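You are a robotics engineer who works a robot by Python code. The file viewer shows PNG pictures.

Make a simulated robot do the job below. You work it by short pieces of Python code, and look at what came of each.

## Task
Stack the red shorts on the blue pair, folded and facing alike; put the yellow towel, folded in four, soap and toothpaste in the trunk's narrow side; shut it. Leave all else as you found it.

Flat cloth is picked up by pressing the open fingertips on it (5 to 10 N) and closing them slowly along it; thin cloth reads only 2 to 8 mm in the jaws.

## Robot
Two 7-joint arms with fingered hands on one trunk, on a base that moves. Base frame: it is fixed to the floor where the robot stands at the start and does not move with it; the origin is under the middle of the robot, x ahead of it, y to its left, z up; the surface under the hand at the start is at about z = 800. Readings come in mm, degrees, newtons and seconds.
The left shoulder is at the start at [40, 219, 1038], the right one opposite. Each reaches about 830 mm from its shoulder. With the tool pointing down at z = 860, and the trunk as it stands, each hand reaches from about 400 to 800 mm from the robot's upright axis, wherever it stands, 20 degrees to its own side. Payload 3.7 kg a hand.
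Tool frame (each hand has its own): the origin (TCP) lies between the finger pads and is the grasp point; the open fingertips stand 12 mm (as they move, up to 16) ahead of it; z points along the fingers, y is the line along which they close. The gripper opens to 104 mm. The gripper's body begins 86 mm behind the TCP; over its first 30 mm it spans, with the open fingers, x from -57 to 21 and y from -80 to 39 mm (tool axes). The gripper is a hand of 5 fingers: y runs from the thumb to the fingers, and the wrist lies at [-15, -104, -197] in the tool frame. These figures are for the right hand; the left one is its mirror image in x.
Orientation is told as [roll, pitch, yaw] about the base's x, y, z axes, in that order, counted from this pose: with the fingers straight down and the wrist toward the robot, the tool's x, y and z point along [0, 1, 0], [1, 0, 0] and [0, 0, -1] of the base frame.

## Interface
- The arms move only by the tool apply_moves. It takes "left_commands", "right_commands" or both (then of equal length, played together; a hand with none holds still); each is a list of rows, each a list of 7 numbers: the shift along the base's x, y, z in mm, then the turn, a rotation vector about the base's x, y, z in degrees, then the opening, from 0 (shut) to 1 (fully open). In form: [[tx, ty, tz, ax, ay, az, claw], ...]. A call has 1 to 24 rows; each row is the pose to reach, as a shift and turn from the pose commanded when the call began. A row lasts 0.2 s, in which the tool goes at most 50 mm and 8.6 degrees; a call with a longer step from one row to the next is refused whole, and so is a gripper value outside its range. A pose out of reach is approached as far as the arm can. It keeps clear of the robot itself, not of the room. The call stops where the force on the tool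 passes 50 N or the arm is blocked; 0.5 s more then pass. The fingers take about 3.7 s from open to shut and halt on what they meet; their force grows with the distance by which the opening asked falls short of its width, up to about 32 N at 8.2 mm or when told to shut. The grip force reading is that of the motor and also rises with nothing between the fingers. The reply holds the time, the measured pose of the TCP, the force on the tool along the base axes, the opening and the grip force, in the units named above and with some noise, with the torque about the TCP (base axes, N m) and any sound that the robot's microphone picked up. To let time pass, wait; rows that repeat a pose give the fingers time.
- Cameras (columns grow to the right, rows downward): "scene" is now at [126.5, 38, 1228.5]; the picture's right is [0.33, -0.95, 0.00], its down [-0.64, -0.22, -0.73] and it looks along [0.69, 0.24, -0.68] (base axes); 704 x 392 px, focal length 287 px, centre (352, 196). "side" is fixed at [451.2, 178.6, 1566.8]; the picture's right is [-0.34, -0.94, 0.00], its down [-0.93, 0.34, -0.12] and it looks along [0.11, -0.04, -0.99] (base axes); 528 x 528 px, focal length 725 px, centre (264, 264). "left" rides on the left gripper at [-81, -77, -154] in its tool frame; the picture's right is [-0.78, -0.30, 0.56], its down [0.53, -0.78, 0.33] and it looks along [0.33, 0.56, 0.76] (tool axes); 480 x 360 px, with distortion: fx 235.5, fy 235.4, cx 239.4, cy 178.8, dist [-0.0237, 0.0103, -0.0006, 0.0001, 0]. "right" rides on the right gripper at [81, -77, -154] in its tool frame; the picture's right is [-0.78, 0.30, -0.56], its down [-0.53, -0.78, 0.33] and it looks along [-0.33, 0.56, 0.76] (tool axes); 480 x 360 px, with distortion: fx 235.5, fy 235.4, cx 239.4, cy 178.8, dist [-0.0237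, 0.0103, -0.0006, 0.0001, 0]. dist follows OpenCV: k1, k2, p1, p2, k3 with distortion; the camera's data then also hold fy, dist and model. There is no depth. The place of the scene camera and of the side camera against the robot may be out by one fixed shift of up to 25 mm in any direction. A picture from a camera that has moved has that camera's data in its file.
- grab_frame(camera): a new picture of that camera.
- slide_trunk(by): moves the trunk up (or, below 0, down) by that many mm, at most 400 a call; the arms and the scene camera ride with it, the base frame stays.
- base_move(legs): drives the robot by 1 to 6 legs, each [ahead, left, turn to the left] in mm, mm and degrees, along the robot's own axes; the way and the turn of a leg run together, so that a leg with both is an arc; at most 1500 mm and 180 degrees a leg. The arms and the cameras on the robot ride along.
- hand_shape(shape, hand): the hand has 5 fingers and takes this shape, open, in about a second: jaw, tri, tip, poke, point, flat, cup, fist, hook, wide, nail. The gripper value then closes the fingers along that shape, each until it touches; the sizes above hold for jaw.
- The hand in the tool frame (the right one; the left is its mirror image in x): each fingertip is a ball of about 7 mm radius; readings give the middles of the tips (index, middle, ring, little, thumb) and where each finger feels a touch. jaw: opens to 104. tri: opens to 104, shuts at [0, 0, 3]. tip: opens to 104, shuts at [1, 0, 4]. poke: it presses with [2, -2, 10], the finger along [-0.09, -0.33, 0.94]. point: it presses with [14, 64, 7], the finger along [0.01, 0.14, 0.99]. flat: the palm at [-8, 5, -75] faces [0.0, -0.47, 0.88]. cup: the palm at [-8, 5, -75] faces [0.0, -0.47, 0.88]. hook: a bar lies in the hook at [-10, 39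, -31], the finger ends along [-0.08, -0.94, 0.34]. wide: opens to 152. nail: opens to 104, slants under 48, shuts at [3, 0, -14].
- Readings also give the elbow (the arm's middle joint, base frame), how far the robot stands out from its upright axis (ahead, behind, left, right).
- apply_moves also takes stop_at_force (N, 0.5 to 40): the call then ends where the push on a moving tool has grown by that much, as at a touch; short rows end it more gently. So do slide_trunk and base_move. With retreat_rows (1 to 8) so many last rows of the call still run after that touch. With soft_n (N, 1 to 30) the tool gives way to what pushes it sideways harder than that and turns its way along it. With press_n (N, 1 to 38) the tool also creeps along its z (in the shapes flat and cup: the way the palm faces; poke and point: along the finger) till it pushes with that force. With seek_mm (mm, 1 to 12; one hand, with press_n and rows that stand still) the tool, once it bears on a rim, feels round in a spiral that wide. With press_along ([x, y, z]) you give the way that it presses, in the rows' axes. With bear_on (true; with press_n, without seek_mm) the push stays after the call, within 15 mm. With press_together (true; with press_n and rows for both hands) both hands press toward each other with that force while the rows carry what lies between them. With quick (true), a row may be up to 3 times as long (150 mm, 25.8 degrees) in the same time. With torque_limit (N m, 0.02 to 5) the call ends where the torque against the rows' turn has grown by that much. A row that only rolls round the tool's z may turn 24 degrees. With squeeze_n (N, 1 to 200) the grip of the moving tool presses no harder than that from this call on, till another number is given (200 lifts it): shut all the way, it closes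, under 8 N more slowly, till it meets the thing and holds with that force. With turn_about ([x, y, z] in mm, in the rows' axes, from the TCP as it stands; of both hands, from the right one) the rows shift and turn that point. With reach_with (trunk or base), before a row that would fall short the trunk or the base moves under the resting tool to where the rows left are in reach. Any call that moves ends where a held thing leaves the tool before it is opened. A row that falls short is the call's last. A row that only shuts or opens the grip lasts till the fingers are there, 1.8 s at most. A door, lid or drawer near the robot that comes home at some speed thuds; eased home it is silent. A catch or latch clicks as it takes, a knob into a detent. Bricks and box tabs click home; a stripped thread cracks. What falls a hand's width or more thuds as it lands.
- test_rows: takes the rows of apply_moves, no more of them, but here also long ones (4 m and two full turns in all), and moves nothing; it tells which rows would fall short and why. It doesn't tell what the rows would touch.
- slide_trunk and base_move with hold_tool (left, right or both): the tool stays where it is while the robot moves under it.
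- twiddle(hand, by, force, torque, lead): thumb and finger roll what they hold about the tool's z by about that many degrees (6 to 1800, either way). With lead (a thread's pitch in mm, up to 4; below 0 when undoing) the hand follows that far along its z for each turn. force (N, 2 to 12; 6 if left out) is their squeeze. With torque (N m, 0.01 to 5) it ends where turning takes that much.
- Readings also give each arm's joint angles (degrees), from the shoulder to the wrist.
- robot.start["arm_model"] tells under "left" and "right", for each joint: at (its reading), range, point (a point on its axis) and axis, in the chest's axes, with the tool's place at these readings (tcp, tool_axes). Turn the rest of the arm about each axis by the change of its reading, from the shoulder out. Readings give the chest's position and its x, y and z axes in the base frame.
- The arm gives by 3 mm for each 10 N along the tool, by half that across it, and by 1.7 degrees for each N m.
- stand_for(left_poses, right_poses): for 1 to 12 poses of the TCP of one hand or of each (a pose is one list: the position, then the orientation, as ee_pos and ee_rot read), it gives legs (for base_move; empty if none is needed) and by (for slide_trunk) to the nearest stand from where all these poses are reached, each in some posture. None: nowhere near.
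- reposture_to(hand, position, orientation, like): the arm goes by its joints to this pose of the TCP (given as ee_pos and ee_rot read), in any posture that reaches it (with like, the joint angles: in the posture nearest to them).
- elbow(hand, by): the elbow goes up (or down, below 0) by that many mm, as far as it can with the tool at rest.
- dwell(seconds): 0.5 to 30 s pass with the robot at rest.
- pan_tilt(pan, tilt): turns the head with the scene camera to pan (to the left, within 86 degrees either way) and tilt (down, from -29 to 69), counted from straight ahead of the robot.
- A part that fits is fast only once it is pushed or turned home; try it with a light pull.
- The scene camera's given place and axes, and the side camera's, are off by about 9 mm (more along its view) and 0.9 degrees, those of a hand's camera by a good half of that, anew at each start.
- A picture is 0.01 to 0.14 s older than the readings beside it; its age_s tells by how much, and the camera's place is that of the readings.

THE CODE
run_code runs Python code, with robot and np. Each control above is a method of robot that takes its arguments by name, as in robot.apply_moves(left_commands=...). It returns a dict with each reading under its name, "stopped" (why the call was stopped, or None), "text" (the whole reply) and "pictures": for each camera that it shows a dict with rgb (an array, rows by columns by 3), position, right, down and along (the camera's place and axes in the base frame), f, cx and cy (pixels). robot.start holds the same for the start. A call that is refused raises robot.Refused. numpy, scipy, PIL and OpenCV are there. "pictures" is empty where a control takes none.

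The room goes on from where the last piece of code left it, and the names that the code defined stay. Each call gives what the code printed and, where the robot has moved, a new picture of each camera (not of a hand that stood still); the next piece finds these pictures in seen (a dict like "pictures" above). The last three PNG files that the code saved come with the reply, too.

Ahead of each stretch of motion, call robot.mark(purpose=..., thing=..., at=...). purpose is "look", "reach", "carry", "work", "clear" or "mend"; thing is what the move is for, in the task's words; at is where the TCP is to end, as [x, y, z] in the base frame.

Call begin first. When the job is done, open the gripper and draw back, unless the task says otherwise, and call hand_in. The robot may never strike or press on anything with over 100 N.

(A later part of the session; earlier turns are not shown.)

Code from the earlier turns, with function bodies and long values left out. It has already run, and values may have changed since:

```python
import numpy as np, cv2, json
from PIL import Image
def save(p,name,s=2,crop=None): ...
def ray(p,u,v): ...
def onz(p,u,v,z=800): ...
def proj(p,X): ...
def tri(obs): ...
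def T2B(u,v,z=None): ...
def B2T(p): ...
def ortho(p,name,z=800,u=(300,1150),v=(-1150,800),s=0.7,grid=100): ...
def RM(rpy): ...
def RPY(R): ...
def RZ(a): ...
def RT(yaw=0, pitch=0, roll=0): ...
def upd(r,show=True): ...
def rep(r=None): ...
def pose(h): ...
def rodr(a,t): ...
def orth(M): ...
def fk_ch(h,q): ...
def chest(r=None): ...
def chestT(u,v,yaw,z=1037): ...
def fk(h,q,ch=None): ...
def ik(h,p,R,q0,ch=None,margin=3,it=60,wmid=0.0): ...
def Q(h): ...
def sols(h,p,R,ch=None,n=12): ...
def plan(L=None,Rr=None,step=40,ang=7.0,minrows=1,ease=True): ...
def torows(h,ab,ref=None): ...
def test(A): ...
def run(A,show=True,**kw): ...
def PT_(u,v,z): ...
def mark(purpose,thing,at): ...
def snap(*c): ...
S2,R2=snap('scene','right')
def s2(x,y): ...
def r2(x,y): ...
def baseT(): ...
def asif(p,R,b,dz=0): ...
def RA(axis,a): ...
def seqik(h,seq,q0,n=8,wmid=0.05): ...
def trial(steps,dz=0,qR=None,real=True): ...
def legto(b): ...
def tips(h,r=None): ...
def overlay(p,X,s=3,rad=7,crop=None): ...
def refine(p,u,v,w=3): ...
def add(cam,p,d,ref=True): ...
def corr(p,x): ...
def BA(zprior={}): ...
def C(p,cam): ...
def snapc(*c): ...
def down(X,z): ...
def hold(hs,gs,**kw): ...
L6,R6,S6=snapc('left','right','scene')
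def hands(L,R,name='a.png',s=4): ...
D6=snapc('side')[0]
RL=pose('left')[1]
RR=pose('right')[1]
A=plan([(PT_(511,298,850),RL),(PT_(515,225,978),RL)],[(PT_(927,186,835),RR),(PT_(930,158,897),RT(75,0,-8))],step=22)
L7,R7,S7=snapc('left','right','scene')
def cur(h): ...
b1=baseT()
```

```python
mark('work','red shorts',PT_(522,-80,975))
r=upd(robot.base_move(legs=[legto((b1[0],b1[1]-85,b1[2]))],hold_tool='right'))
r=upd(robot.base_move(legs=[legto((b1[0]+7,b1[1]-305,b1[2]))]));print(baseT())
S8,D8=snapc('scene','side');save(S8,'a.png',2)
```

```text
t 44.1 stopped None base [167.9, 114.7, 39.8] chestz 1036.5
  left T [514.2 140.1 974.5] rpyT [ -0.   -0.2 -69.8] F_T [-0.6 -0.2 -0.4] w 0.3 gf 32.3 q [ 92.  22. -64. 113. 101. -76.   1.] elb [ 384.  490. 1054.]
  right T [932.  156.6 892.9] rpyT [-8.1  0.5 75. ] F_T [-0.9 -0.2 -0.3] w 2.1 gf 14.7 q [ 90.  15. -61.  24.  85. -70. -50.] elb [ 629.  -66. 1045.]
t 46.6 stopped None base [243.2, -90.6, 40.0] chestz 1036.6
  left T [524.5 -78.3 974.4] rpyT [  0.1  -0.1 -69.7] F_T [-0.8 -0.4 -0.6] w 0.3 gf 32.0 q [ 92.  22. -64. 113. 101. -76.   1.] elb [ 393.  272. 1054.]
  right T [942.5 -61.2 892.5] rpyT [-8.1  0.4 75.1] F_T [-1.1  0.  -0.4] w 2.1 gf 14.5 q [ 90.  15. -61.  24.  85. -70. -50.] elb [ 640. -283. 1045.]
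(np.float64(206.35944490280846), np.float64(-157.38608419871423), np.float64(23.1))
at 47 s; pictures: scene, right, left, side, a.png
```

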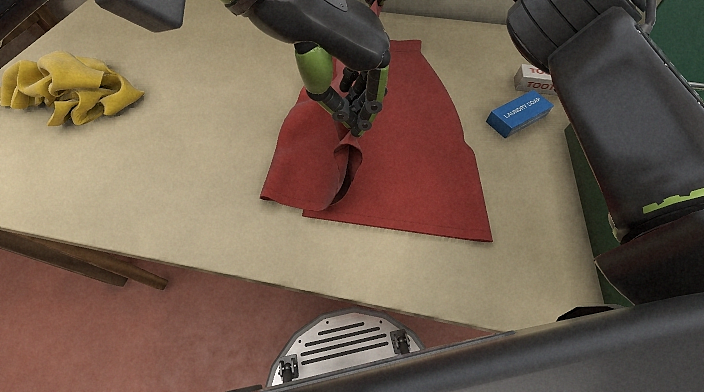

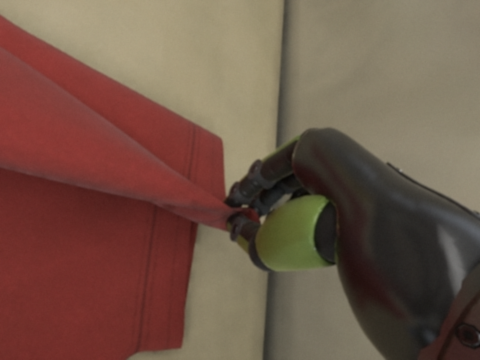

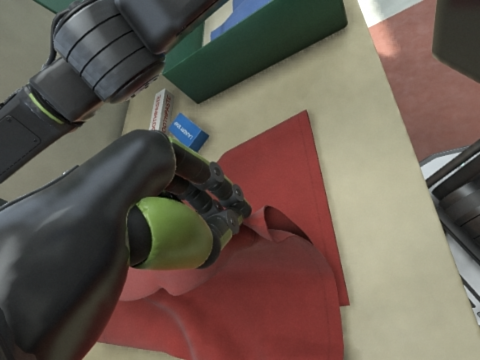

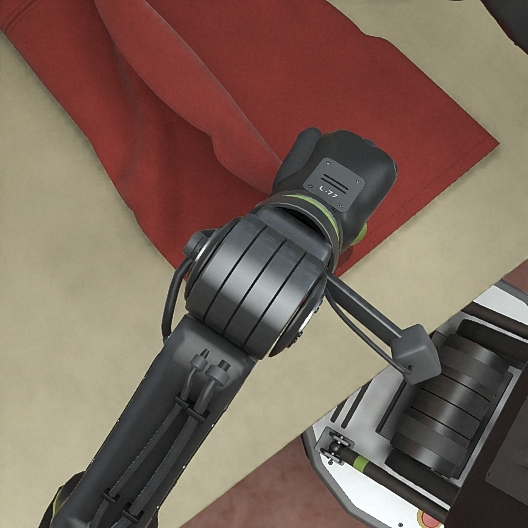

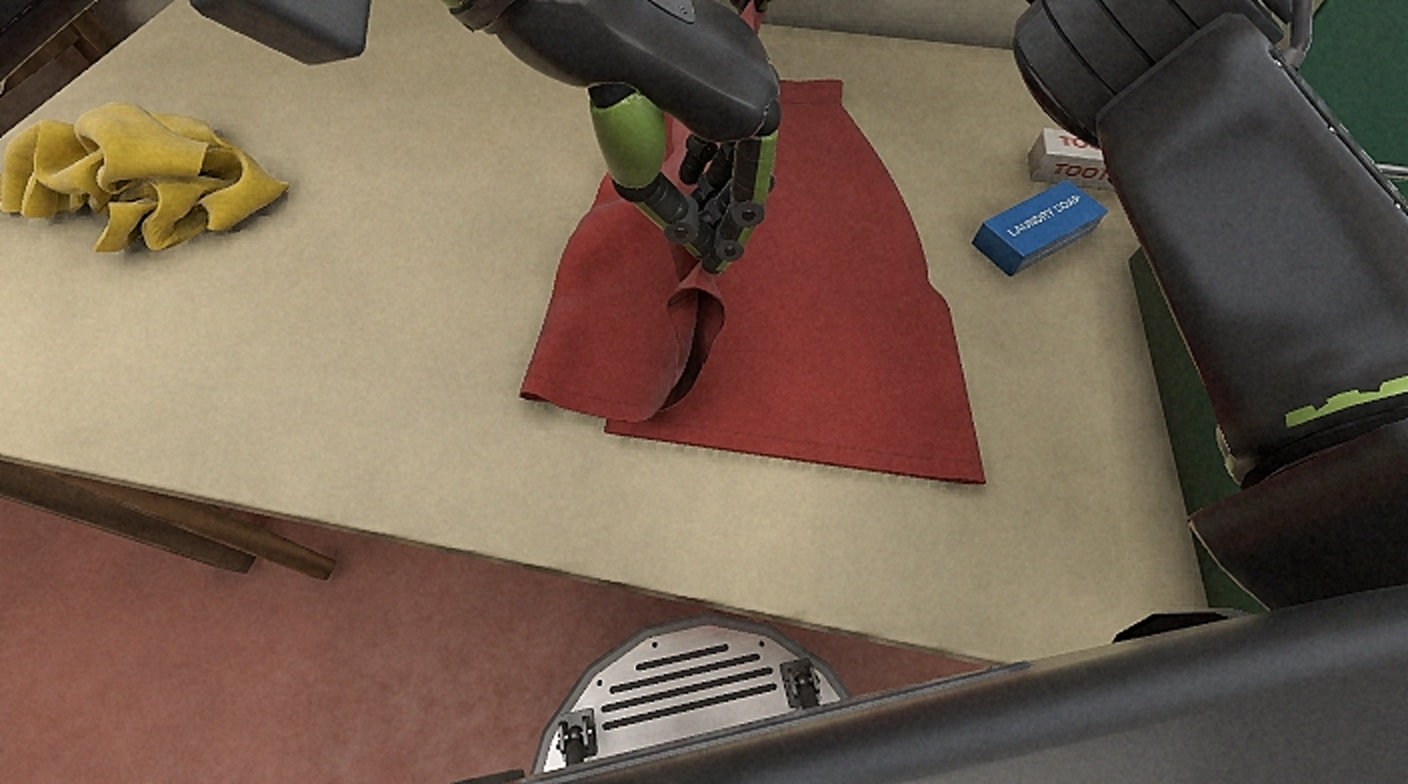

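```python
L8,R8=snapc('left','right')
print('waistR',B2T(onz(R8,222,139,815)),'fold',B2T(onz(R8,182,347,815)),'scene waistR',B2T(onz(S8,420.5,40,815)))
print('hRo',B2T(onz(S8,492,241.5,806)),B2T(onz(L8,307,110,806)),B2T(onz(D8,499,143,806)),'hRi',B2T(onz(S8,302.5,216,803)),'top inner',B2T(onz(S8,260,198,806)))
ortho(D8,'a.png',z=810,u=(400,1000),v=(-400,200),s=1.5,grid=50);save(R8,'b.png',2.5);ortho(R8,'c.png',z=812,u=(700,1050),v=(-300,150),s=2,grid=50)
```

```text
waistR [967.1  65.7 815. ] fold [ 963.5 -153.   815. ] scene waistR [ 961.2 -159.   815. ]
hRo [ 501.9 -300.3  806. ] [ 499.1 -297.4  806. ] [ 504.3 -297.4  806. ] hRi [488.1 -22.7 803. ] top inner [503.6  50.4 806. ]
at 47 s; pictures: a.png, b.png, c.png
```

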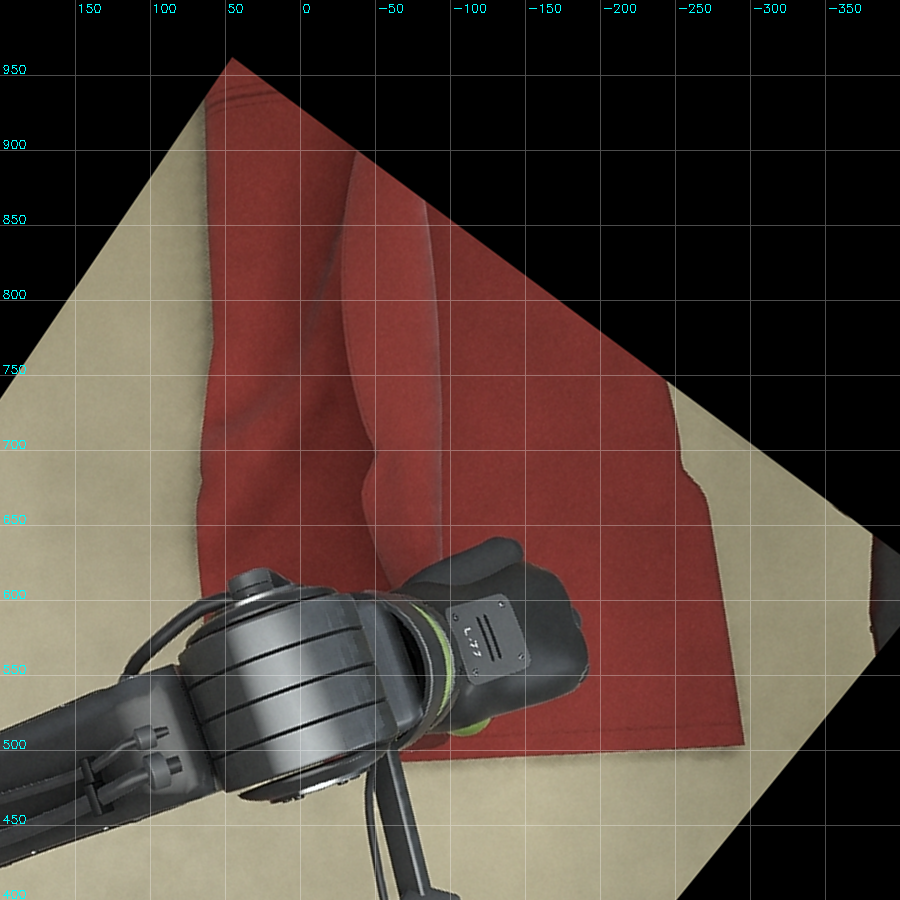

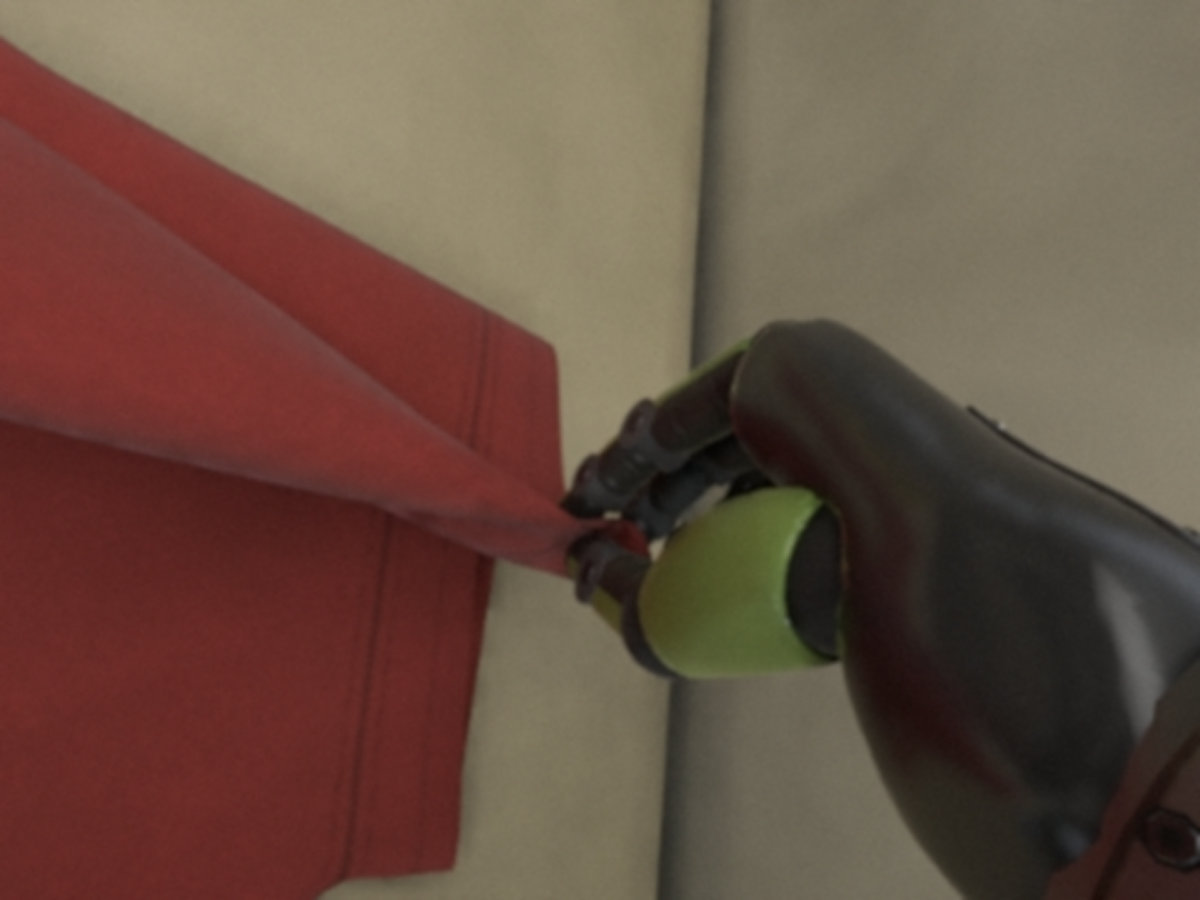

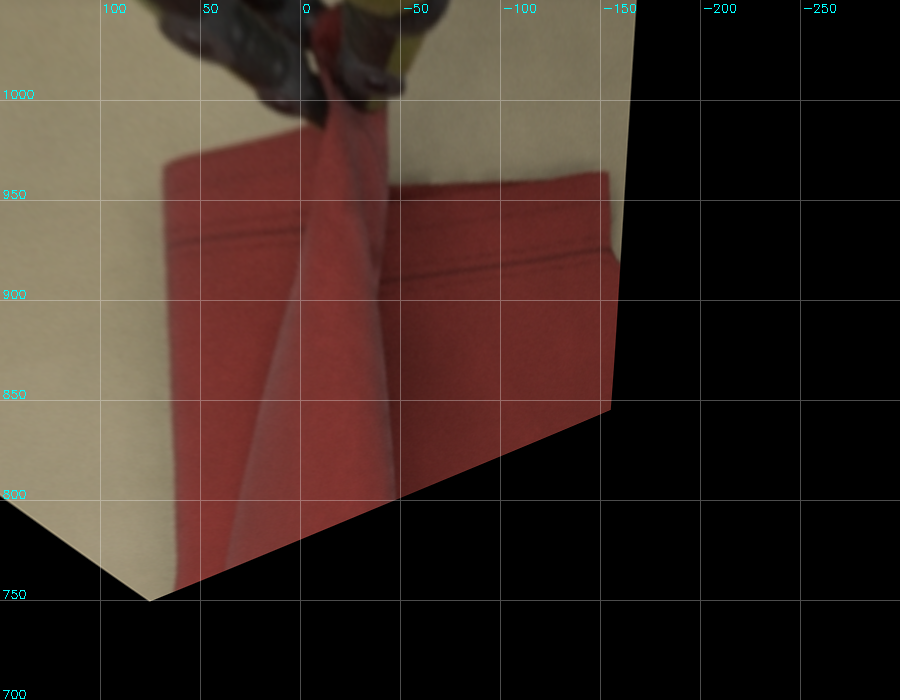

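```python
mark('work','red shorts',PT_(525,-272,845))
A=plan([(PT_(525,-190,925),RA('u',6)@RT(-70)),(PT_(525,-270,846),RA('u',12)@RT(-70))],[(PT_(942,-98,872),RA('u',10)@RT(75,0,-9)),(PT_(942,-126,838),RA('u',20)@RT(75,0,-10))],step=22)
if test(A): r=run(A)
S9,D9,L9,R9=snapc('scene','side','left','right');save(S9,'a.png',3,(220,0,620,280))
ortho(R9,'c.png',z=815,u=(700,1050),v=(-300,150),s=2,grid=50);save(L9,'b.png',2.5)
```

```text
12 rows: every row is in reach
t 49.7 stopped None base [243.2, -90.6, 40.0] chestz 1034.8
  left T [ 526.1 -269.6  845. ] rpyT [  4.4  11.2 -69.4] F_T [ 1.1  0.4 -0.7] w 0.3 gf 31.7 q [ 97. -15. -90.  96.  83. -64.  20.] elb [ 472.   83. 1071.]
  right T [ 941.7 -125.3  837. ] rpyT [ -4.7 -19.2  74.2] F_T [-2.2 -0.8 -1.3] w 2.4 gf 22.4 q [ 69.  36. -47.  50.  97. -59. -55.] elb [ 629. -402.  951.]
at 50 s; pictures: scene, right, left, side, a.png, c.png, b.png
```

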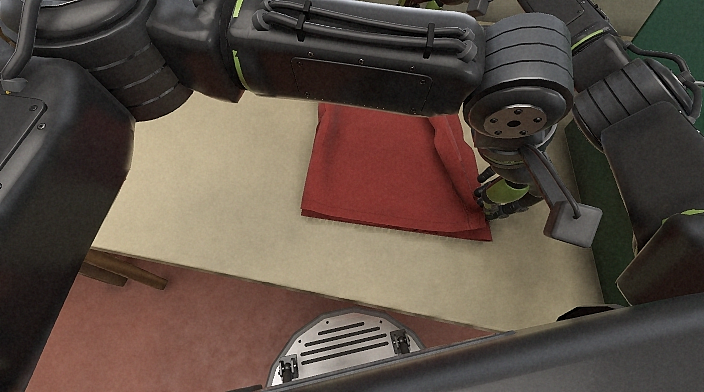

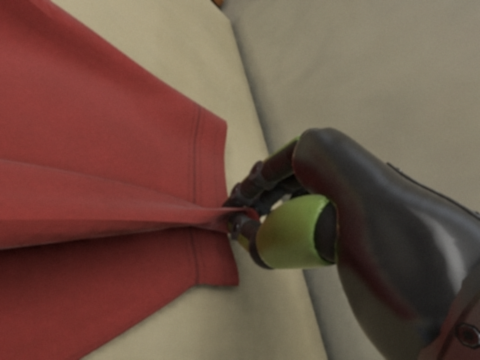

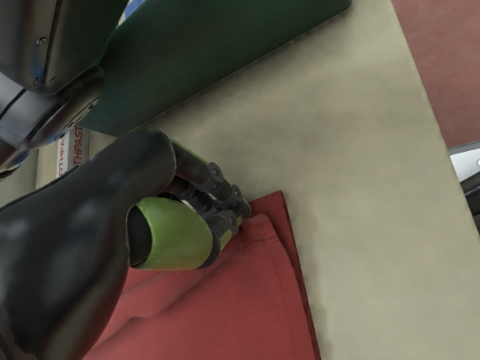

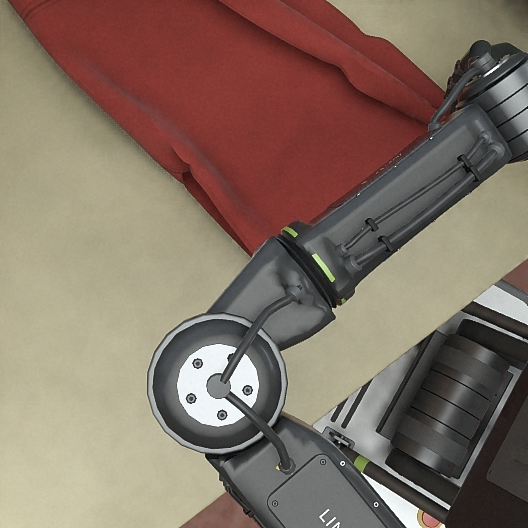

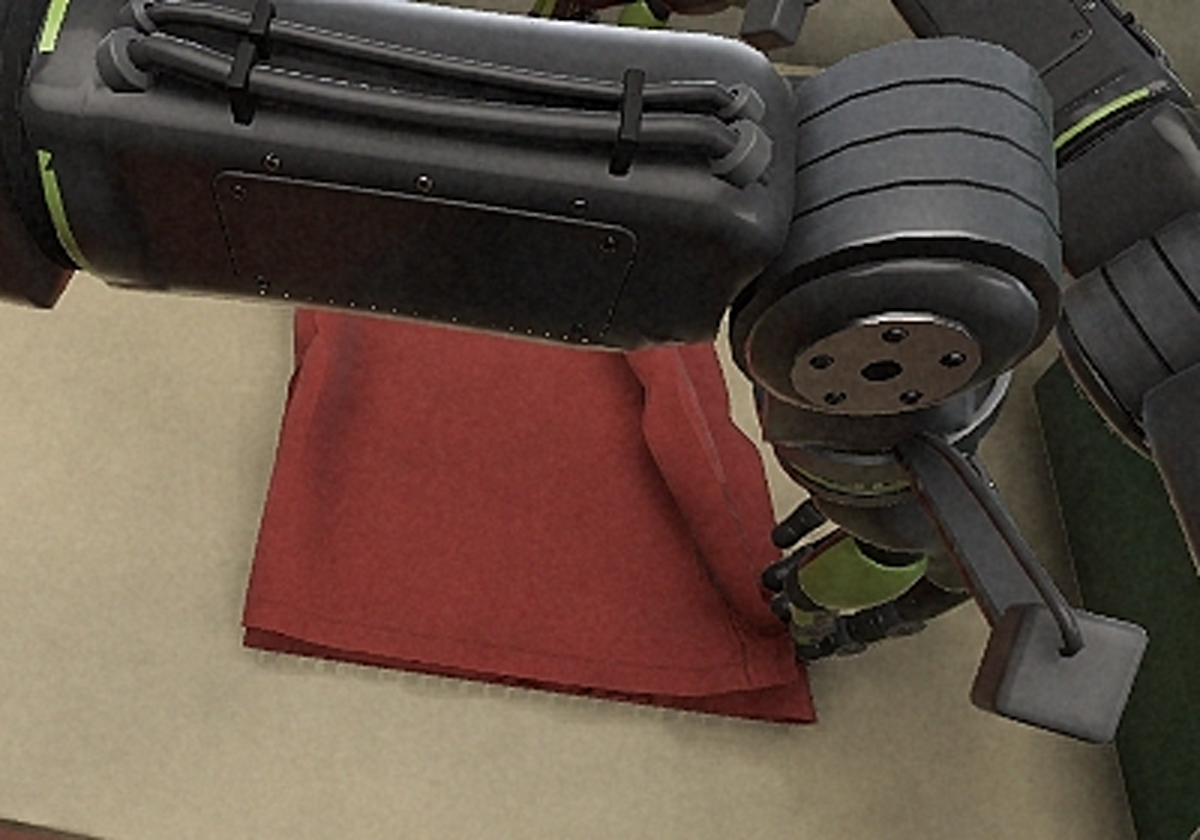

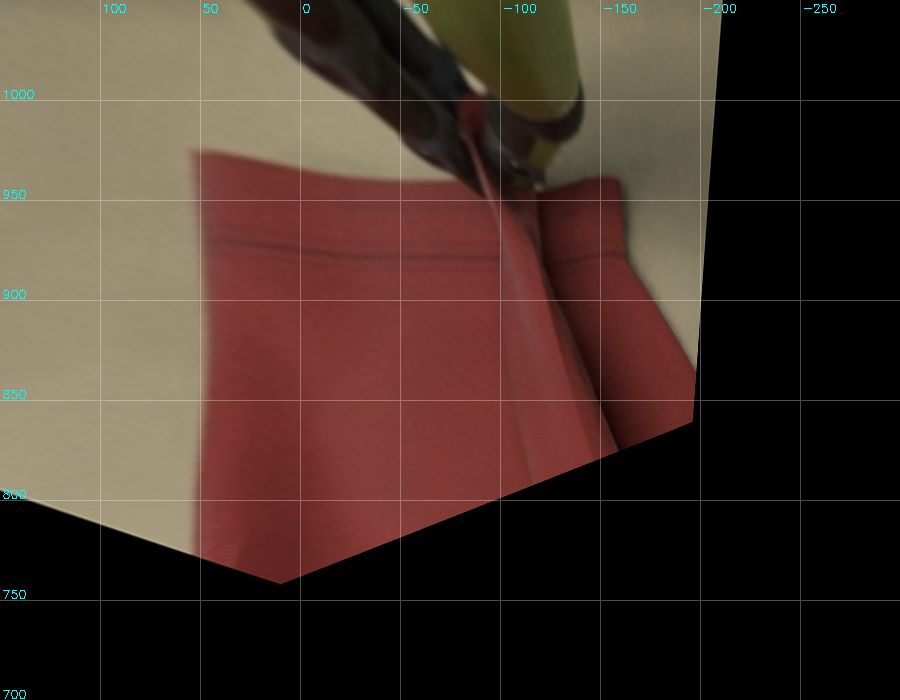

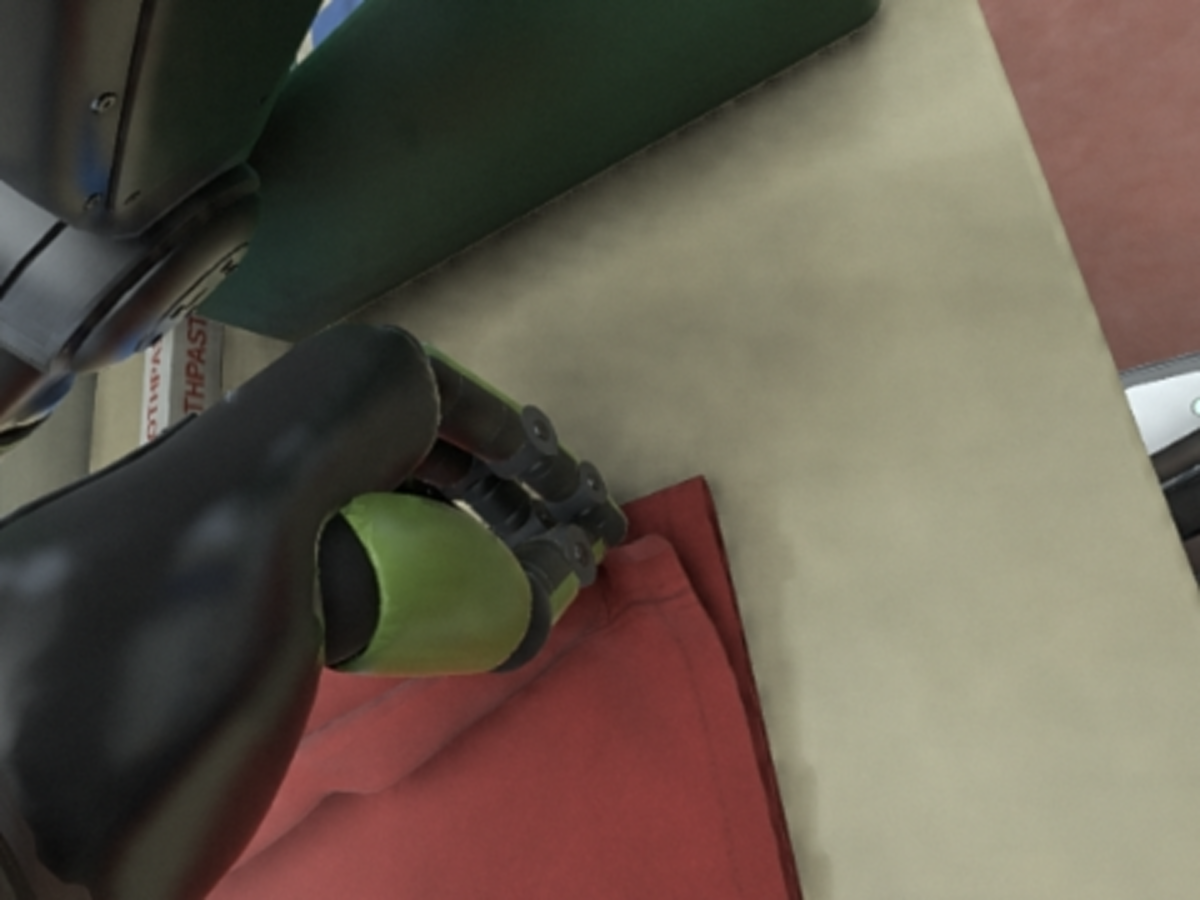

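```python
mark('work','red shorts',PT_(522,-284,824))
r=upd(robot.elbow(hand='right',by=70))
A=plan([(PT_(521,-285,824),RA('u',12)@RT(-70))],[(PT_(941,-140,826),RA('u',20)@RT(75,0,-10))],step=12)
r=run(A)
mark('clear','red shorts',PT_(521,-300,880))
r=hold(['left','right'],[0.3])
A=plan([(PT_(521,-296,838),RA('u',10)@RT(-70),0.4),(PT_(521,-290,890),RA('u',0)@RT(-70),0.5)],[(PT_(941,-156,842),RA('u',17)@RT(75,0,-10),0.4),(PT_(930,-165,900),RA('u',5)@RT(70,0,-10),0.5)],step=22)
r=run(A)
S9,D9,L9,R9=snapc('scene','side','left','right');save(R9,'a.png',2.5);save(L9,'b.png',2.5);ortho(D9,'c.png',z=810,u=(400,1000),v=(-400,200),s=1.5,grid=50)
```

```text
t 51.9 stopped None base [243.2, -90.7, 40.0] chestz 1034.3
  left T [ 525.4 -269.7  846.4] rpyT [  4.3  11.1 -69.5] F_T [ 0.6  0.  -0.2] w 0.3 gf 31.6 q [ 97. -15. -90.  96.  84. -65.  20.] elb [ 472.   83. 1071.]
  right T [ 941.6 -126.1  838.6] rpyT [ -4.9 -19.3  74.2] F_T [-1.9 -0.6  0.1] w 0.0 gf 14.7 q [ 87.  41. -94.  50. 138. -44. -65.] elb [ 636. -421. 1022.]
t 53.1 stopped None base [243.2, -90.6, 40.0] chestz 1034.4
  left T [ 521.4 -284.6  824. ] rpyT [  4.   11.3 -69.5] F_T [1.8 0.6 0.2] w 0.3 gf 31.8 q [ 95. -18. -92.  95.  81. -63.  22.] elb [ 474.   69. 1059.]
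  right T [ 940.6 -139.7  825.1] rpyT [ -4.3 -19.   74.1] F_T [-2.5 -0.7 -0.1] w 0.0 gf 18.7 q [ 85.  42. -92.  50. 138. -45. -67.] elb [ 634. -428. 1014.]
t 56.7 stopped None base [243.2, -90.6, 40.0] chestz 1035.3
  left T [ 522.  -289.5  889.6] rpyT [  0.3  -0.1 -70. ] F_T [-1.1 -0.5  0. ] w 51.3 gf 0.0 q [ 98. -11. -86. 100.  85. -56.  22.] elb [ 467.  107. 1082.]
  right T [ 929.5 -164.2  899.9] rpyT [-8.5 -5.1 69.8] F_T [ 0.2 -0.4  0. ] w 51.0 gf 0.1 q [ 105.   43. -109.   59.  123.  -50.  -42.] elb [ 627. -435. 1093.]
at 57 s; pictures: scene, right, left, side, a.png, b.png, c.png
```

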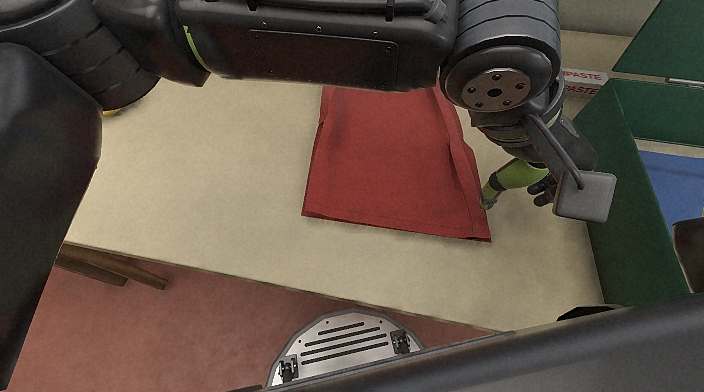

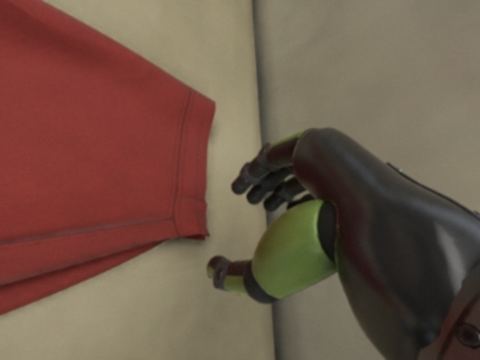

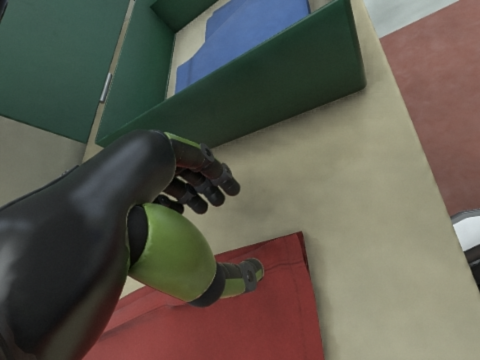

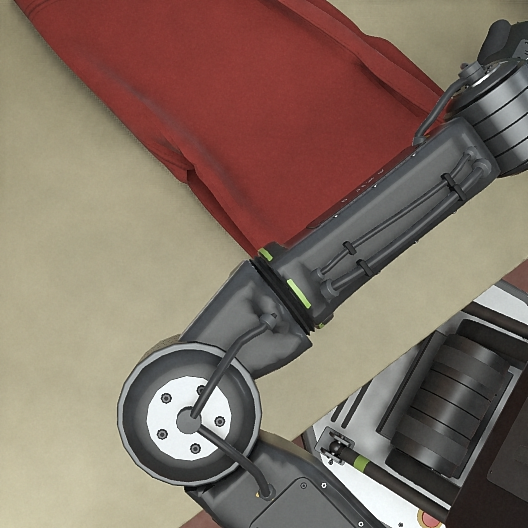

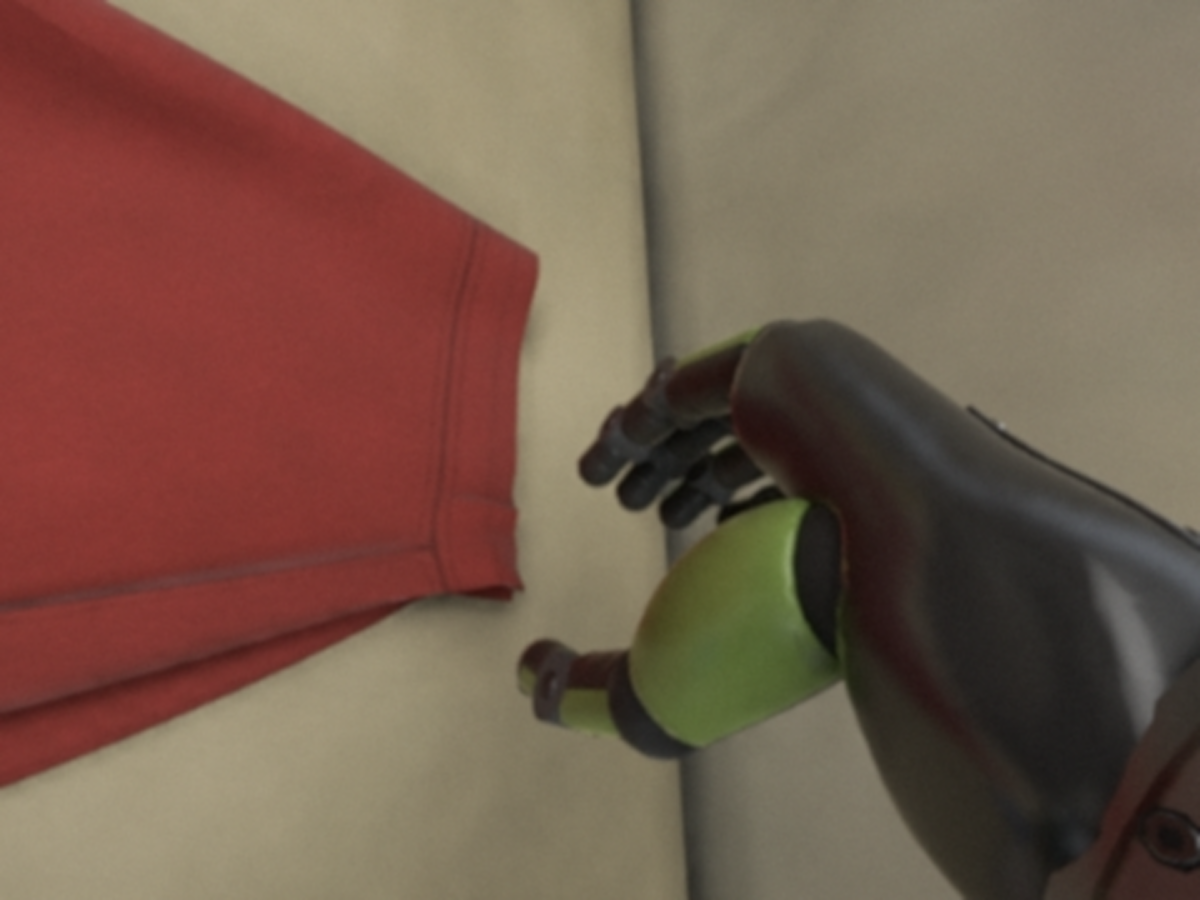

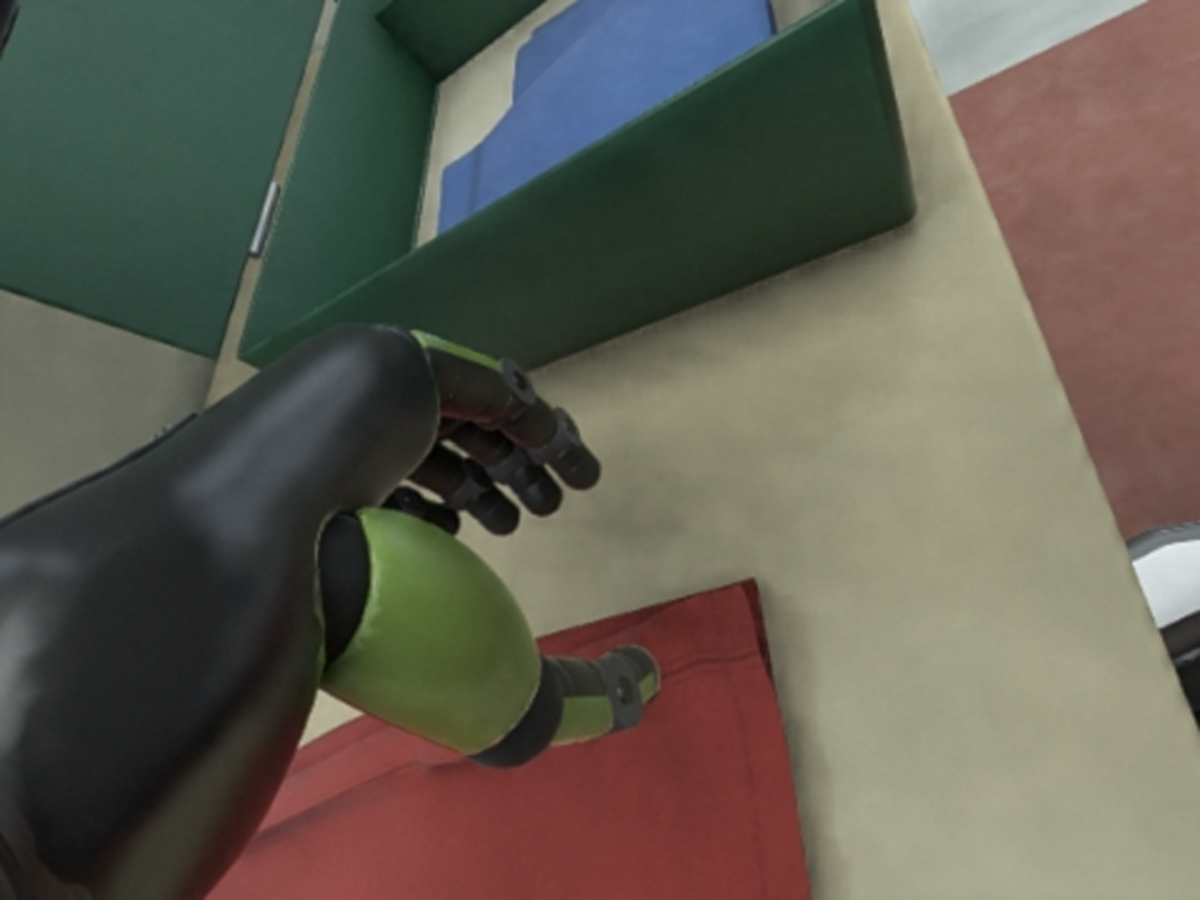

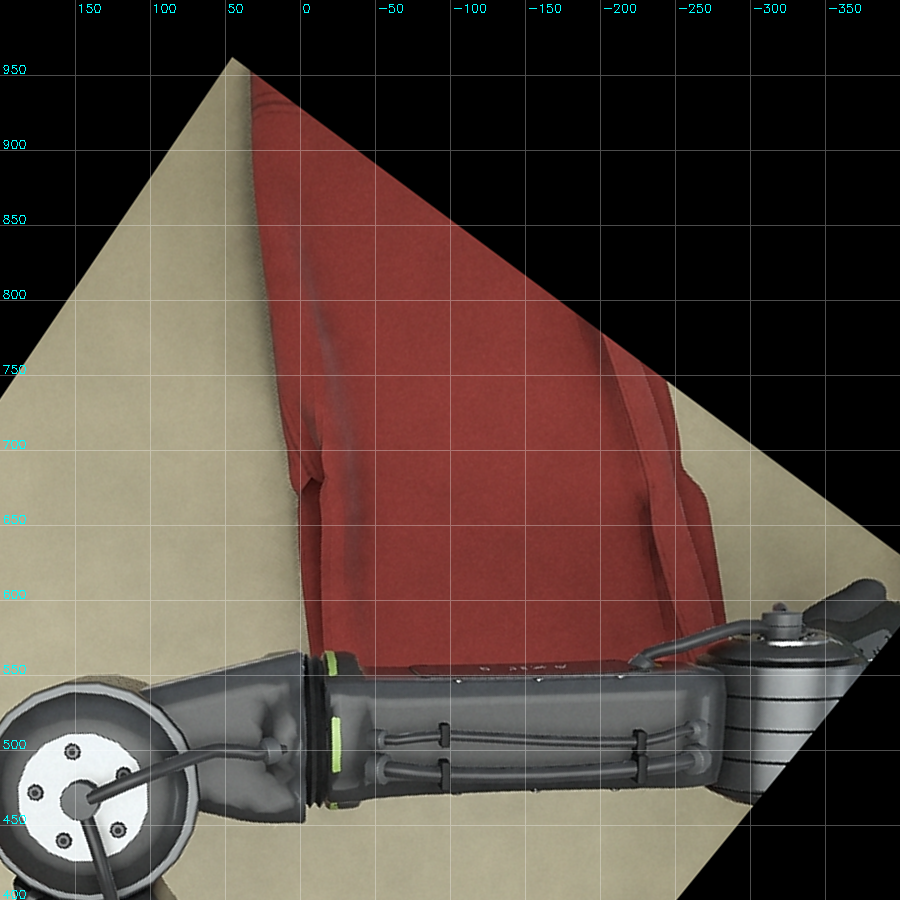

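```python
def r25(x,y): return (x/2.5-0.3,y/2.5-0.3)
print('trunk botFL',B2T(onz(L9,*r25(914,212),800)),'rimBL',B2T(onz(L9,*r25(240,358),909)),'hinge',B2T(onz(L9,*r25(255,254),908)))
def onv(p,u,v,vv):
    d=B2T(ray(p,u,v));o=B2T(p['position']);return o+d*(vv-o[1])/d[1]
def onu(p,u,v,uu):
    d=B2T(ray(p,u,v));o=B2T(p['position']);return o+d*(uu-o[0])/d[0]
print('lid edge',onv(L9,*r25(216,358),-438),onv(L9,*r25(0,289),-438),onv(C(S2,'scene'),129,0,-438),onv(C(S2,'scene'),179,115,-438))
print('waist corners',B2T(onz(R9,*r25(538,258),818)),B2T(onz(R9,*r25(520,590),818)),'hems',B2T(onz(S9,302,215,803)),B2T(onz(S9,491,241.5,806)))
b1=baseT();b2=(70,-125,0);b3=(70,-600,0)
for yw in(12,18):
  steps=[(b1,(PT_(690,-35,900),RT(3-yw)),(PT_(700,-215,900),RT(3+yw))),
       (b2,(PT_(690,-35,815),RT(3-yw)),(PT_(700,-215,815),RT(3+yw))),
       (b3,(PT_(715,-510,1180-190),RT(-yw)),(PT_(715,-690,1180-190),RT(yw))),
       (b3,(PT_(482,-510,830-190),RT(-yw)),(PT_(482,-690,830-190),RT(yw)))]
  trial(steps)
```

```text
trunk botFL [ 410.7 -447.2  800. ] rimBL [ 760.5 -441.9  909. ] hinge [ 787.2 -536.3  908. ]
lid edge [ 765.2 -438.   919.5] [ 788.1 -438.  1009.3] [ 770.8 -438.  1145.5] [ 766.4 -438.   916.4]
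waist corners [968.3  36.1 818. ] [ 965.3 -153.7  818. ] hems [489.2 -23.6 803. ] [ 500.9 -300.   806. ]
   left [ 97.  15. -87.  96.  68. -70.  53.] 0 0 elbow z 1074.0
   left [ 83.  27. -83.  81.  56. -66.  50.] 0 0 elbow z 1004.0
   left [100.  21. -77.  65.  72. -77.  33.] 0 0 elbow z 1094.0
   left [ 54.  41. -90. 118.  18. -71.  76.] 0 0 elbow z 887.0
   right [ 98.  65. -85. 130.  65. -86.  73.] 0 0 elbow z 1057.0
   right [ 83.  26. -83.  77.  60. -63.  40.] 0 0 elbow z 1001.0
   right [100.  20. -77.  65.  72. -78.  33.] 0 0 elbow z 1093.0
   right [ 54.  40. -90. 118.  19. -71.  77.] 0 0 elbow z 884.0
every row is in reach
   left [ 95.  16. -85.  95.  70. -68.  46.] 0 0 elbow z 1067.0
   left [ 82.  28. -81.  81.  59. -64.  42.] 0 0 elbow z 998.0
   left [ 99.  21. -75.  64.  74. -76.  25.] 0 0 elbow z 1089.0
   left [ 52.  42. -87. 118.  20. -66.  69.] 0 0 elbow z 885.0
   right [ 97.  67. -84. 130.  66. -82.  65.] 0 0 elbow z 1053.0
   right [ 82.  27. -81.  76.  63. -61.  32.] 0 0 elbow z 997.0
   right [ 99.  20. -75.  64.  74. -76.  25.] 0 0 elbow z 1088.0
   right [ 53.  41. -88. 117.  20. -67.  69.] 0 0 elbow z 883.0
every row is in reach
at 57 s; pictures: scene, side
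```

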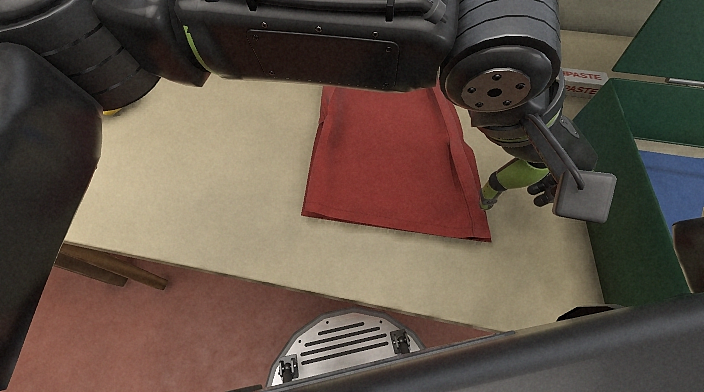

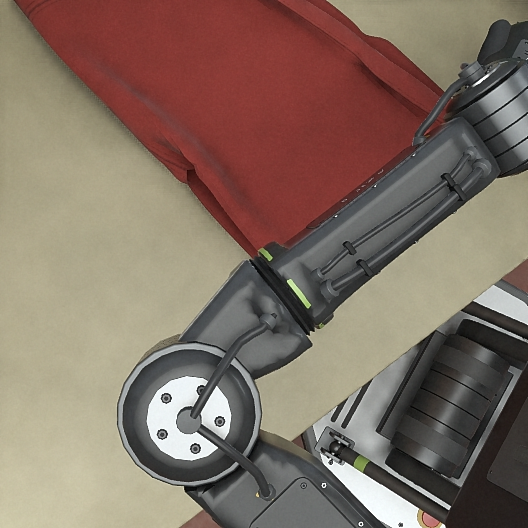

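```python
gL=(PT_(689,-36,880),RT(3-16),0.68);gR=(PT_(699,-212,880),RT(3+16),0.68)
mark('reach','red shorts',gR[0])
A=plan([(PT_(600,-120,900),RT(-45),0.6),gL],[(PT_(850,-215,905),RT(48,0,-4),0.6),gR])
if test(A):
    r=run(A)
    if not r['stopped']: r=upd(robot.base_move(legs=[legto((70,-125,0))],hold_tool='both'));print(baseT())
S9,D9,L9b,R9=snapc('scene','side','left','right')
Image.fromarray(np.hstack([overlay(L9b,down(tips('left'),812),2,rad=3),overlay(R9,down(tips('right'),812),2,rad=3)])).save('a.png')
```

```text
11 rows: every row is in reach
t 60.0 stopped None base [243.2, -90.6, 40.0] chestz 1036.7
  left T [688.  -35.8 880. ] rpyT [  0.    0.1 -13.3] F_T [-0.2 -0.1  0.1] w 69.3 gf 0.2 q [ 98.  15. -93.  96.  70. -63.  51.] elb [ 415.  240. 1083.]
  right T [ 699.4 -212.9  879.7] rpyT [ 0.2  0.2 19.1] F_T [ 0.3 -0.2  0. ] w 69.6 gf 0.1 q [ 126.   64. -121.  131.   66.  -69.   75.] elb [ 557. -547. 1117.]
t 64.0 stopped None base [101.9, -98.0, 16.7] chestz 1036.9
  left T [688.4 -35.6 879.4] rpyT [  0.2   0.4 -13.4] F_T [-0.2 -0.2  0. ] w 69.3 gf 0.0 q [ 98.  28. -95.  81.  71. -63.  46.] elb [ 397.  226. 1076.]
  right T [ 698.6 -211.9  879.9] rpyT [ 0.2  0.3 18.8] F_T [-0.  -0.1 -0.1] w 69.6 gf 0.1 q [ 107.   25. -111.   77.   87.  -50.   38.] elb [ 392. -461. 1119.]
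(np.float64(69.01048924284146), np.float64(-123.39028476530744), np.float64(-0.1999999999999993))
at 64 s; pictures: scene, right, left, side, a.png
```

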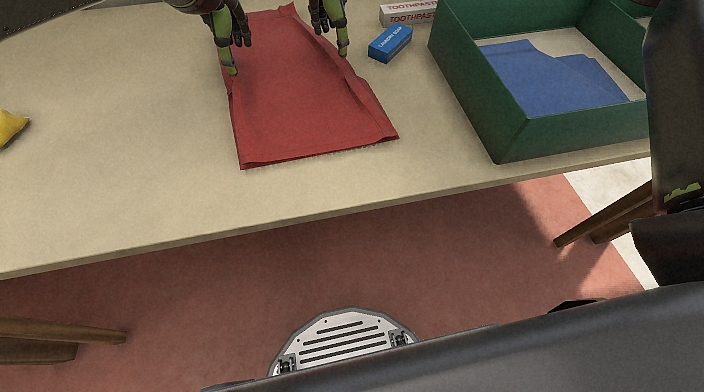

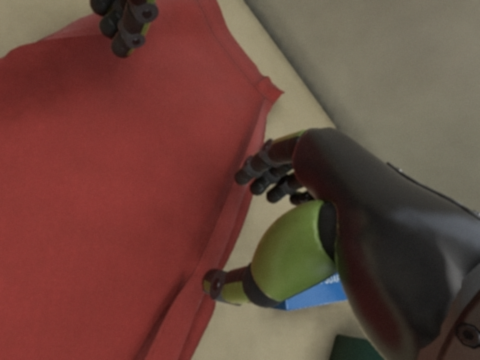

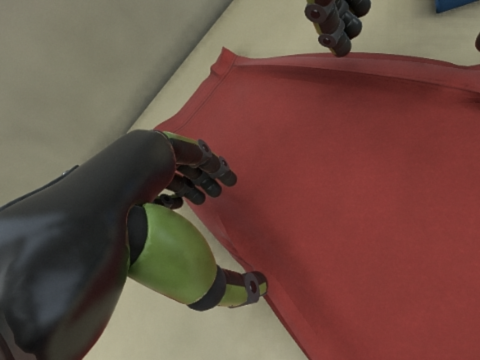

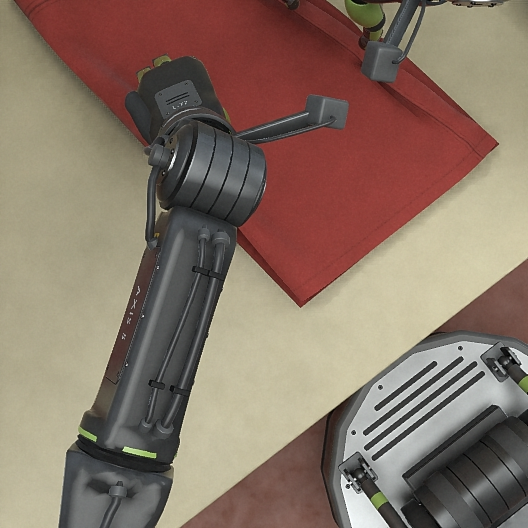

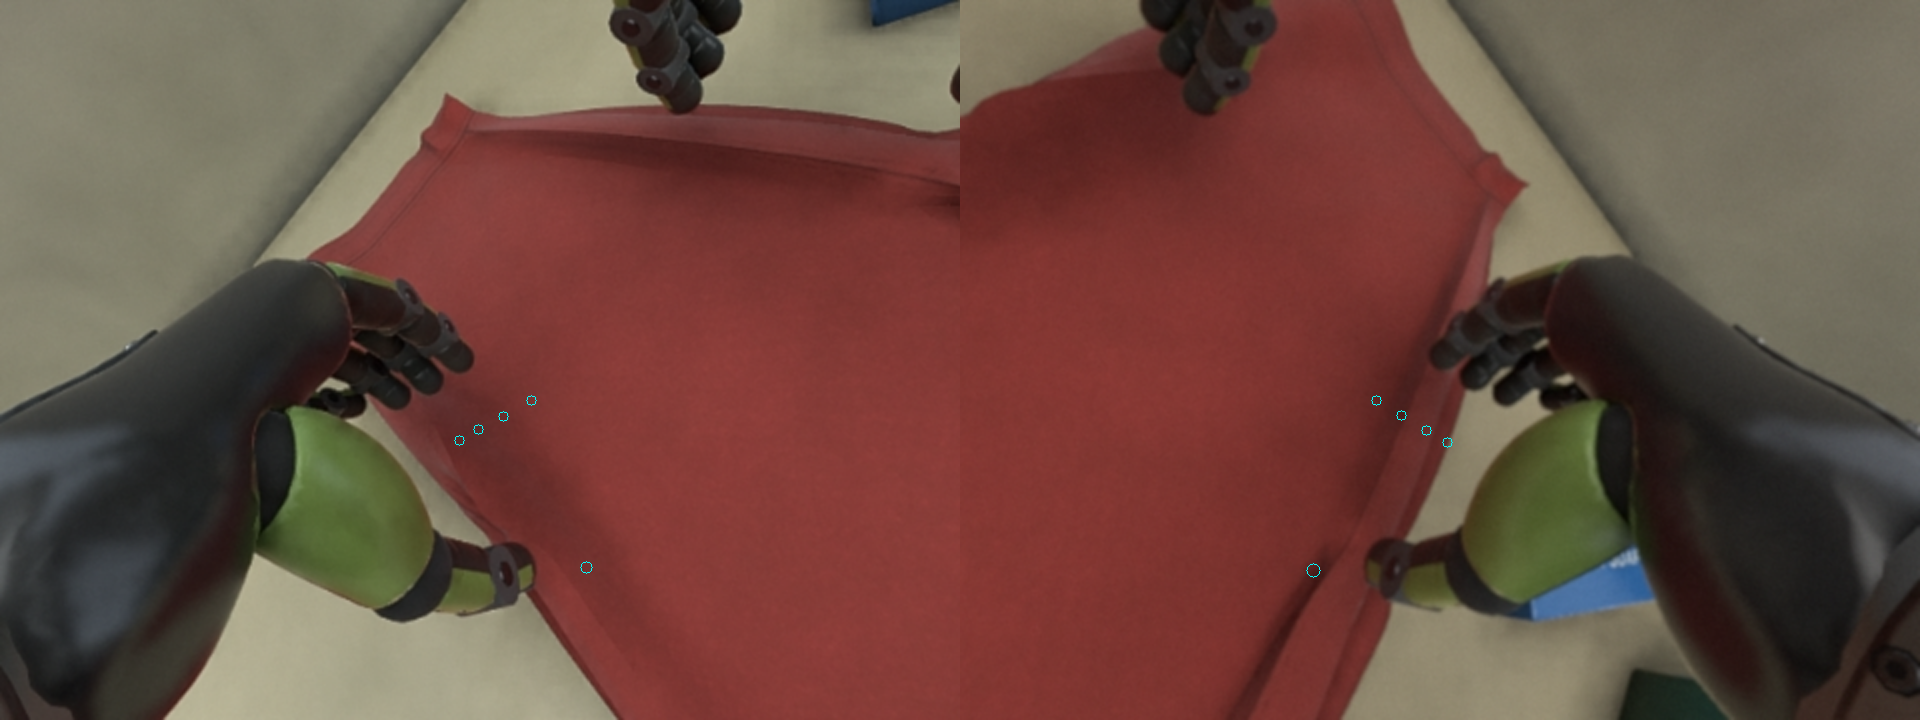

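```python
mark('reach','red shorts',PT_(699,-228,817))
A=plan([(PT_(689,-34,828),RT(-13),0.68),(PT_(689,-34,818),RT(-13),0.68),(PT_(689,-34,817),RT(-13),0.68)],[(PT_(699,-190,838),RT(30),0.68),(PT_(699,-196,822),RT(29),0.68),(PT_(699,-229,820),RT(19),0.68)],step=12,ang=4)
if test(A):
    r=run(A)
    r=hold(['left','right'],[0.68]*5,press_n=7);rep()
S9,D9,L9b,R9=snapc('scene','side','left','right')
save(L9b,'a.png',2.5);save(R9,'b.png',2.5)
```

```text
10 rows: every row is in reach
t 67.2 stopped None base [102.0, -98.0, 16.7] chestz 1037.9
  left T [688.5 -34.  818.4] rpyT [  0.2  -0.2 -12.9] F_T [-0.1 -0.3  3. ] w 70.5 gf 0.0 q [ 92.  28. -96.  82.  64. -58.  50.] elb [ 398.  227. 1044.]
  right T [ 698.4 -230.2  820.1] rpyT [ 0.  -0.2 19. ] F_T [0.2 1.2 1.2] w 71.1 gf 0.1 q [ 102.   27. -114.   78.   80.  -44.   41.] elb [ 393. -473. 1091.]
t 68.7 stopped None base [102.0, -98.1, 16.7] chestz 1037.8
  left T [688.7 -34.  817.3] rpyT [  0.2  -0.4 -12.9] F_T [-0.5 -0.   6.2] w 70.2 gf 0.1 q [ 91.  28. -96.  82.  64. -58.  50.] elb [ 399.  227. 1043.]
  right T [ 699.1 -230.3  817.8] rpyT [ 0.  -0.5 18.8] F_T [-1.  0.  6.] w 68.4 gf 0.1 q [ 102.   27. -114.   78.   79.  -43.   42.] elb [ 395. -472. 1089.]
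at 69 s; pictures: scene, right, left, side, a.png, b.png
```

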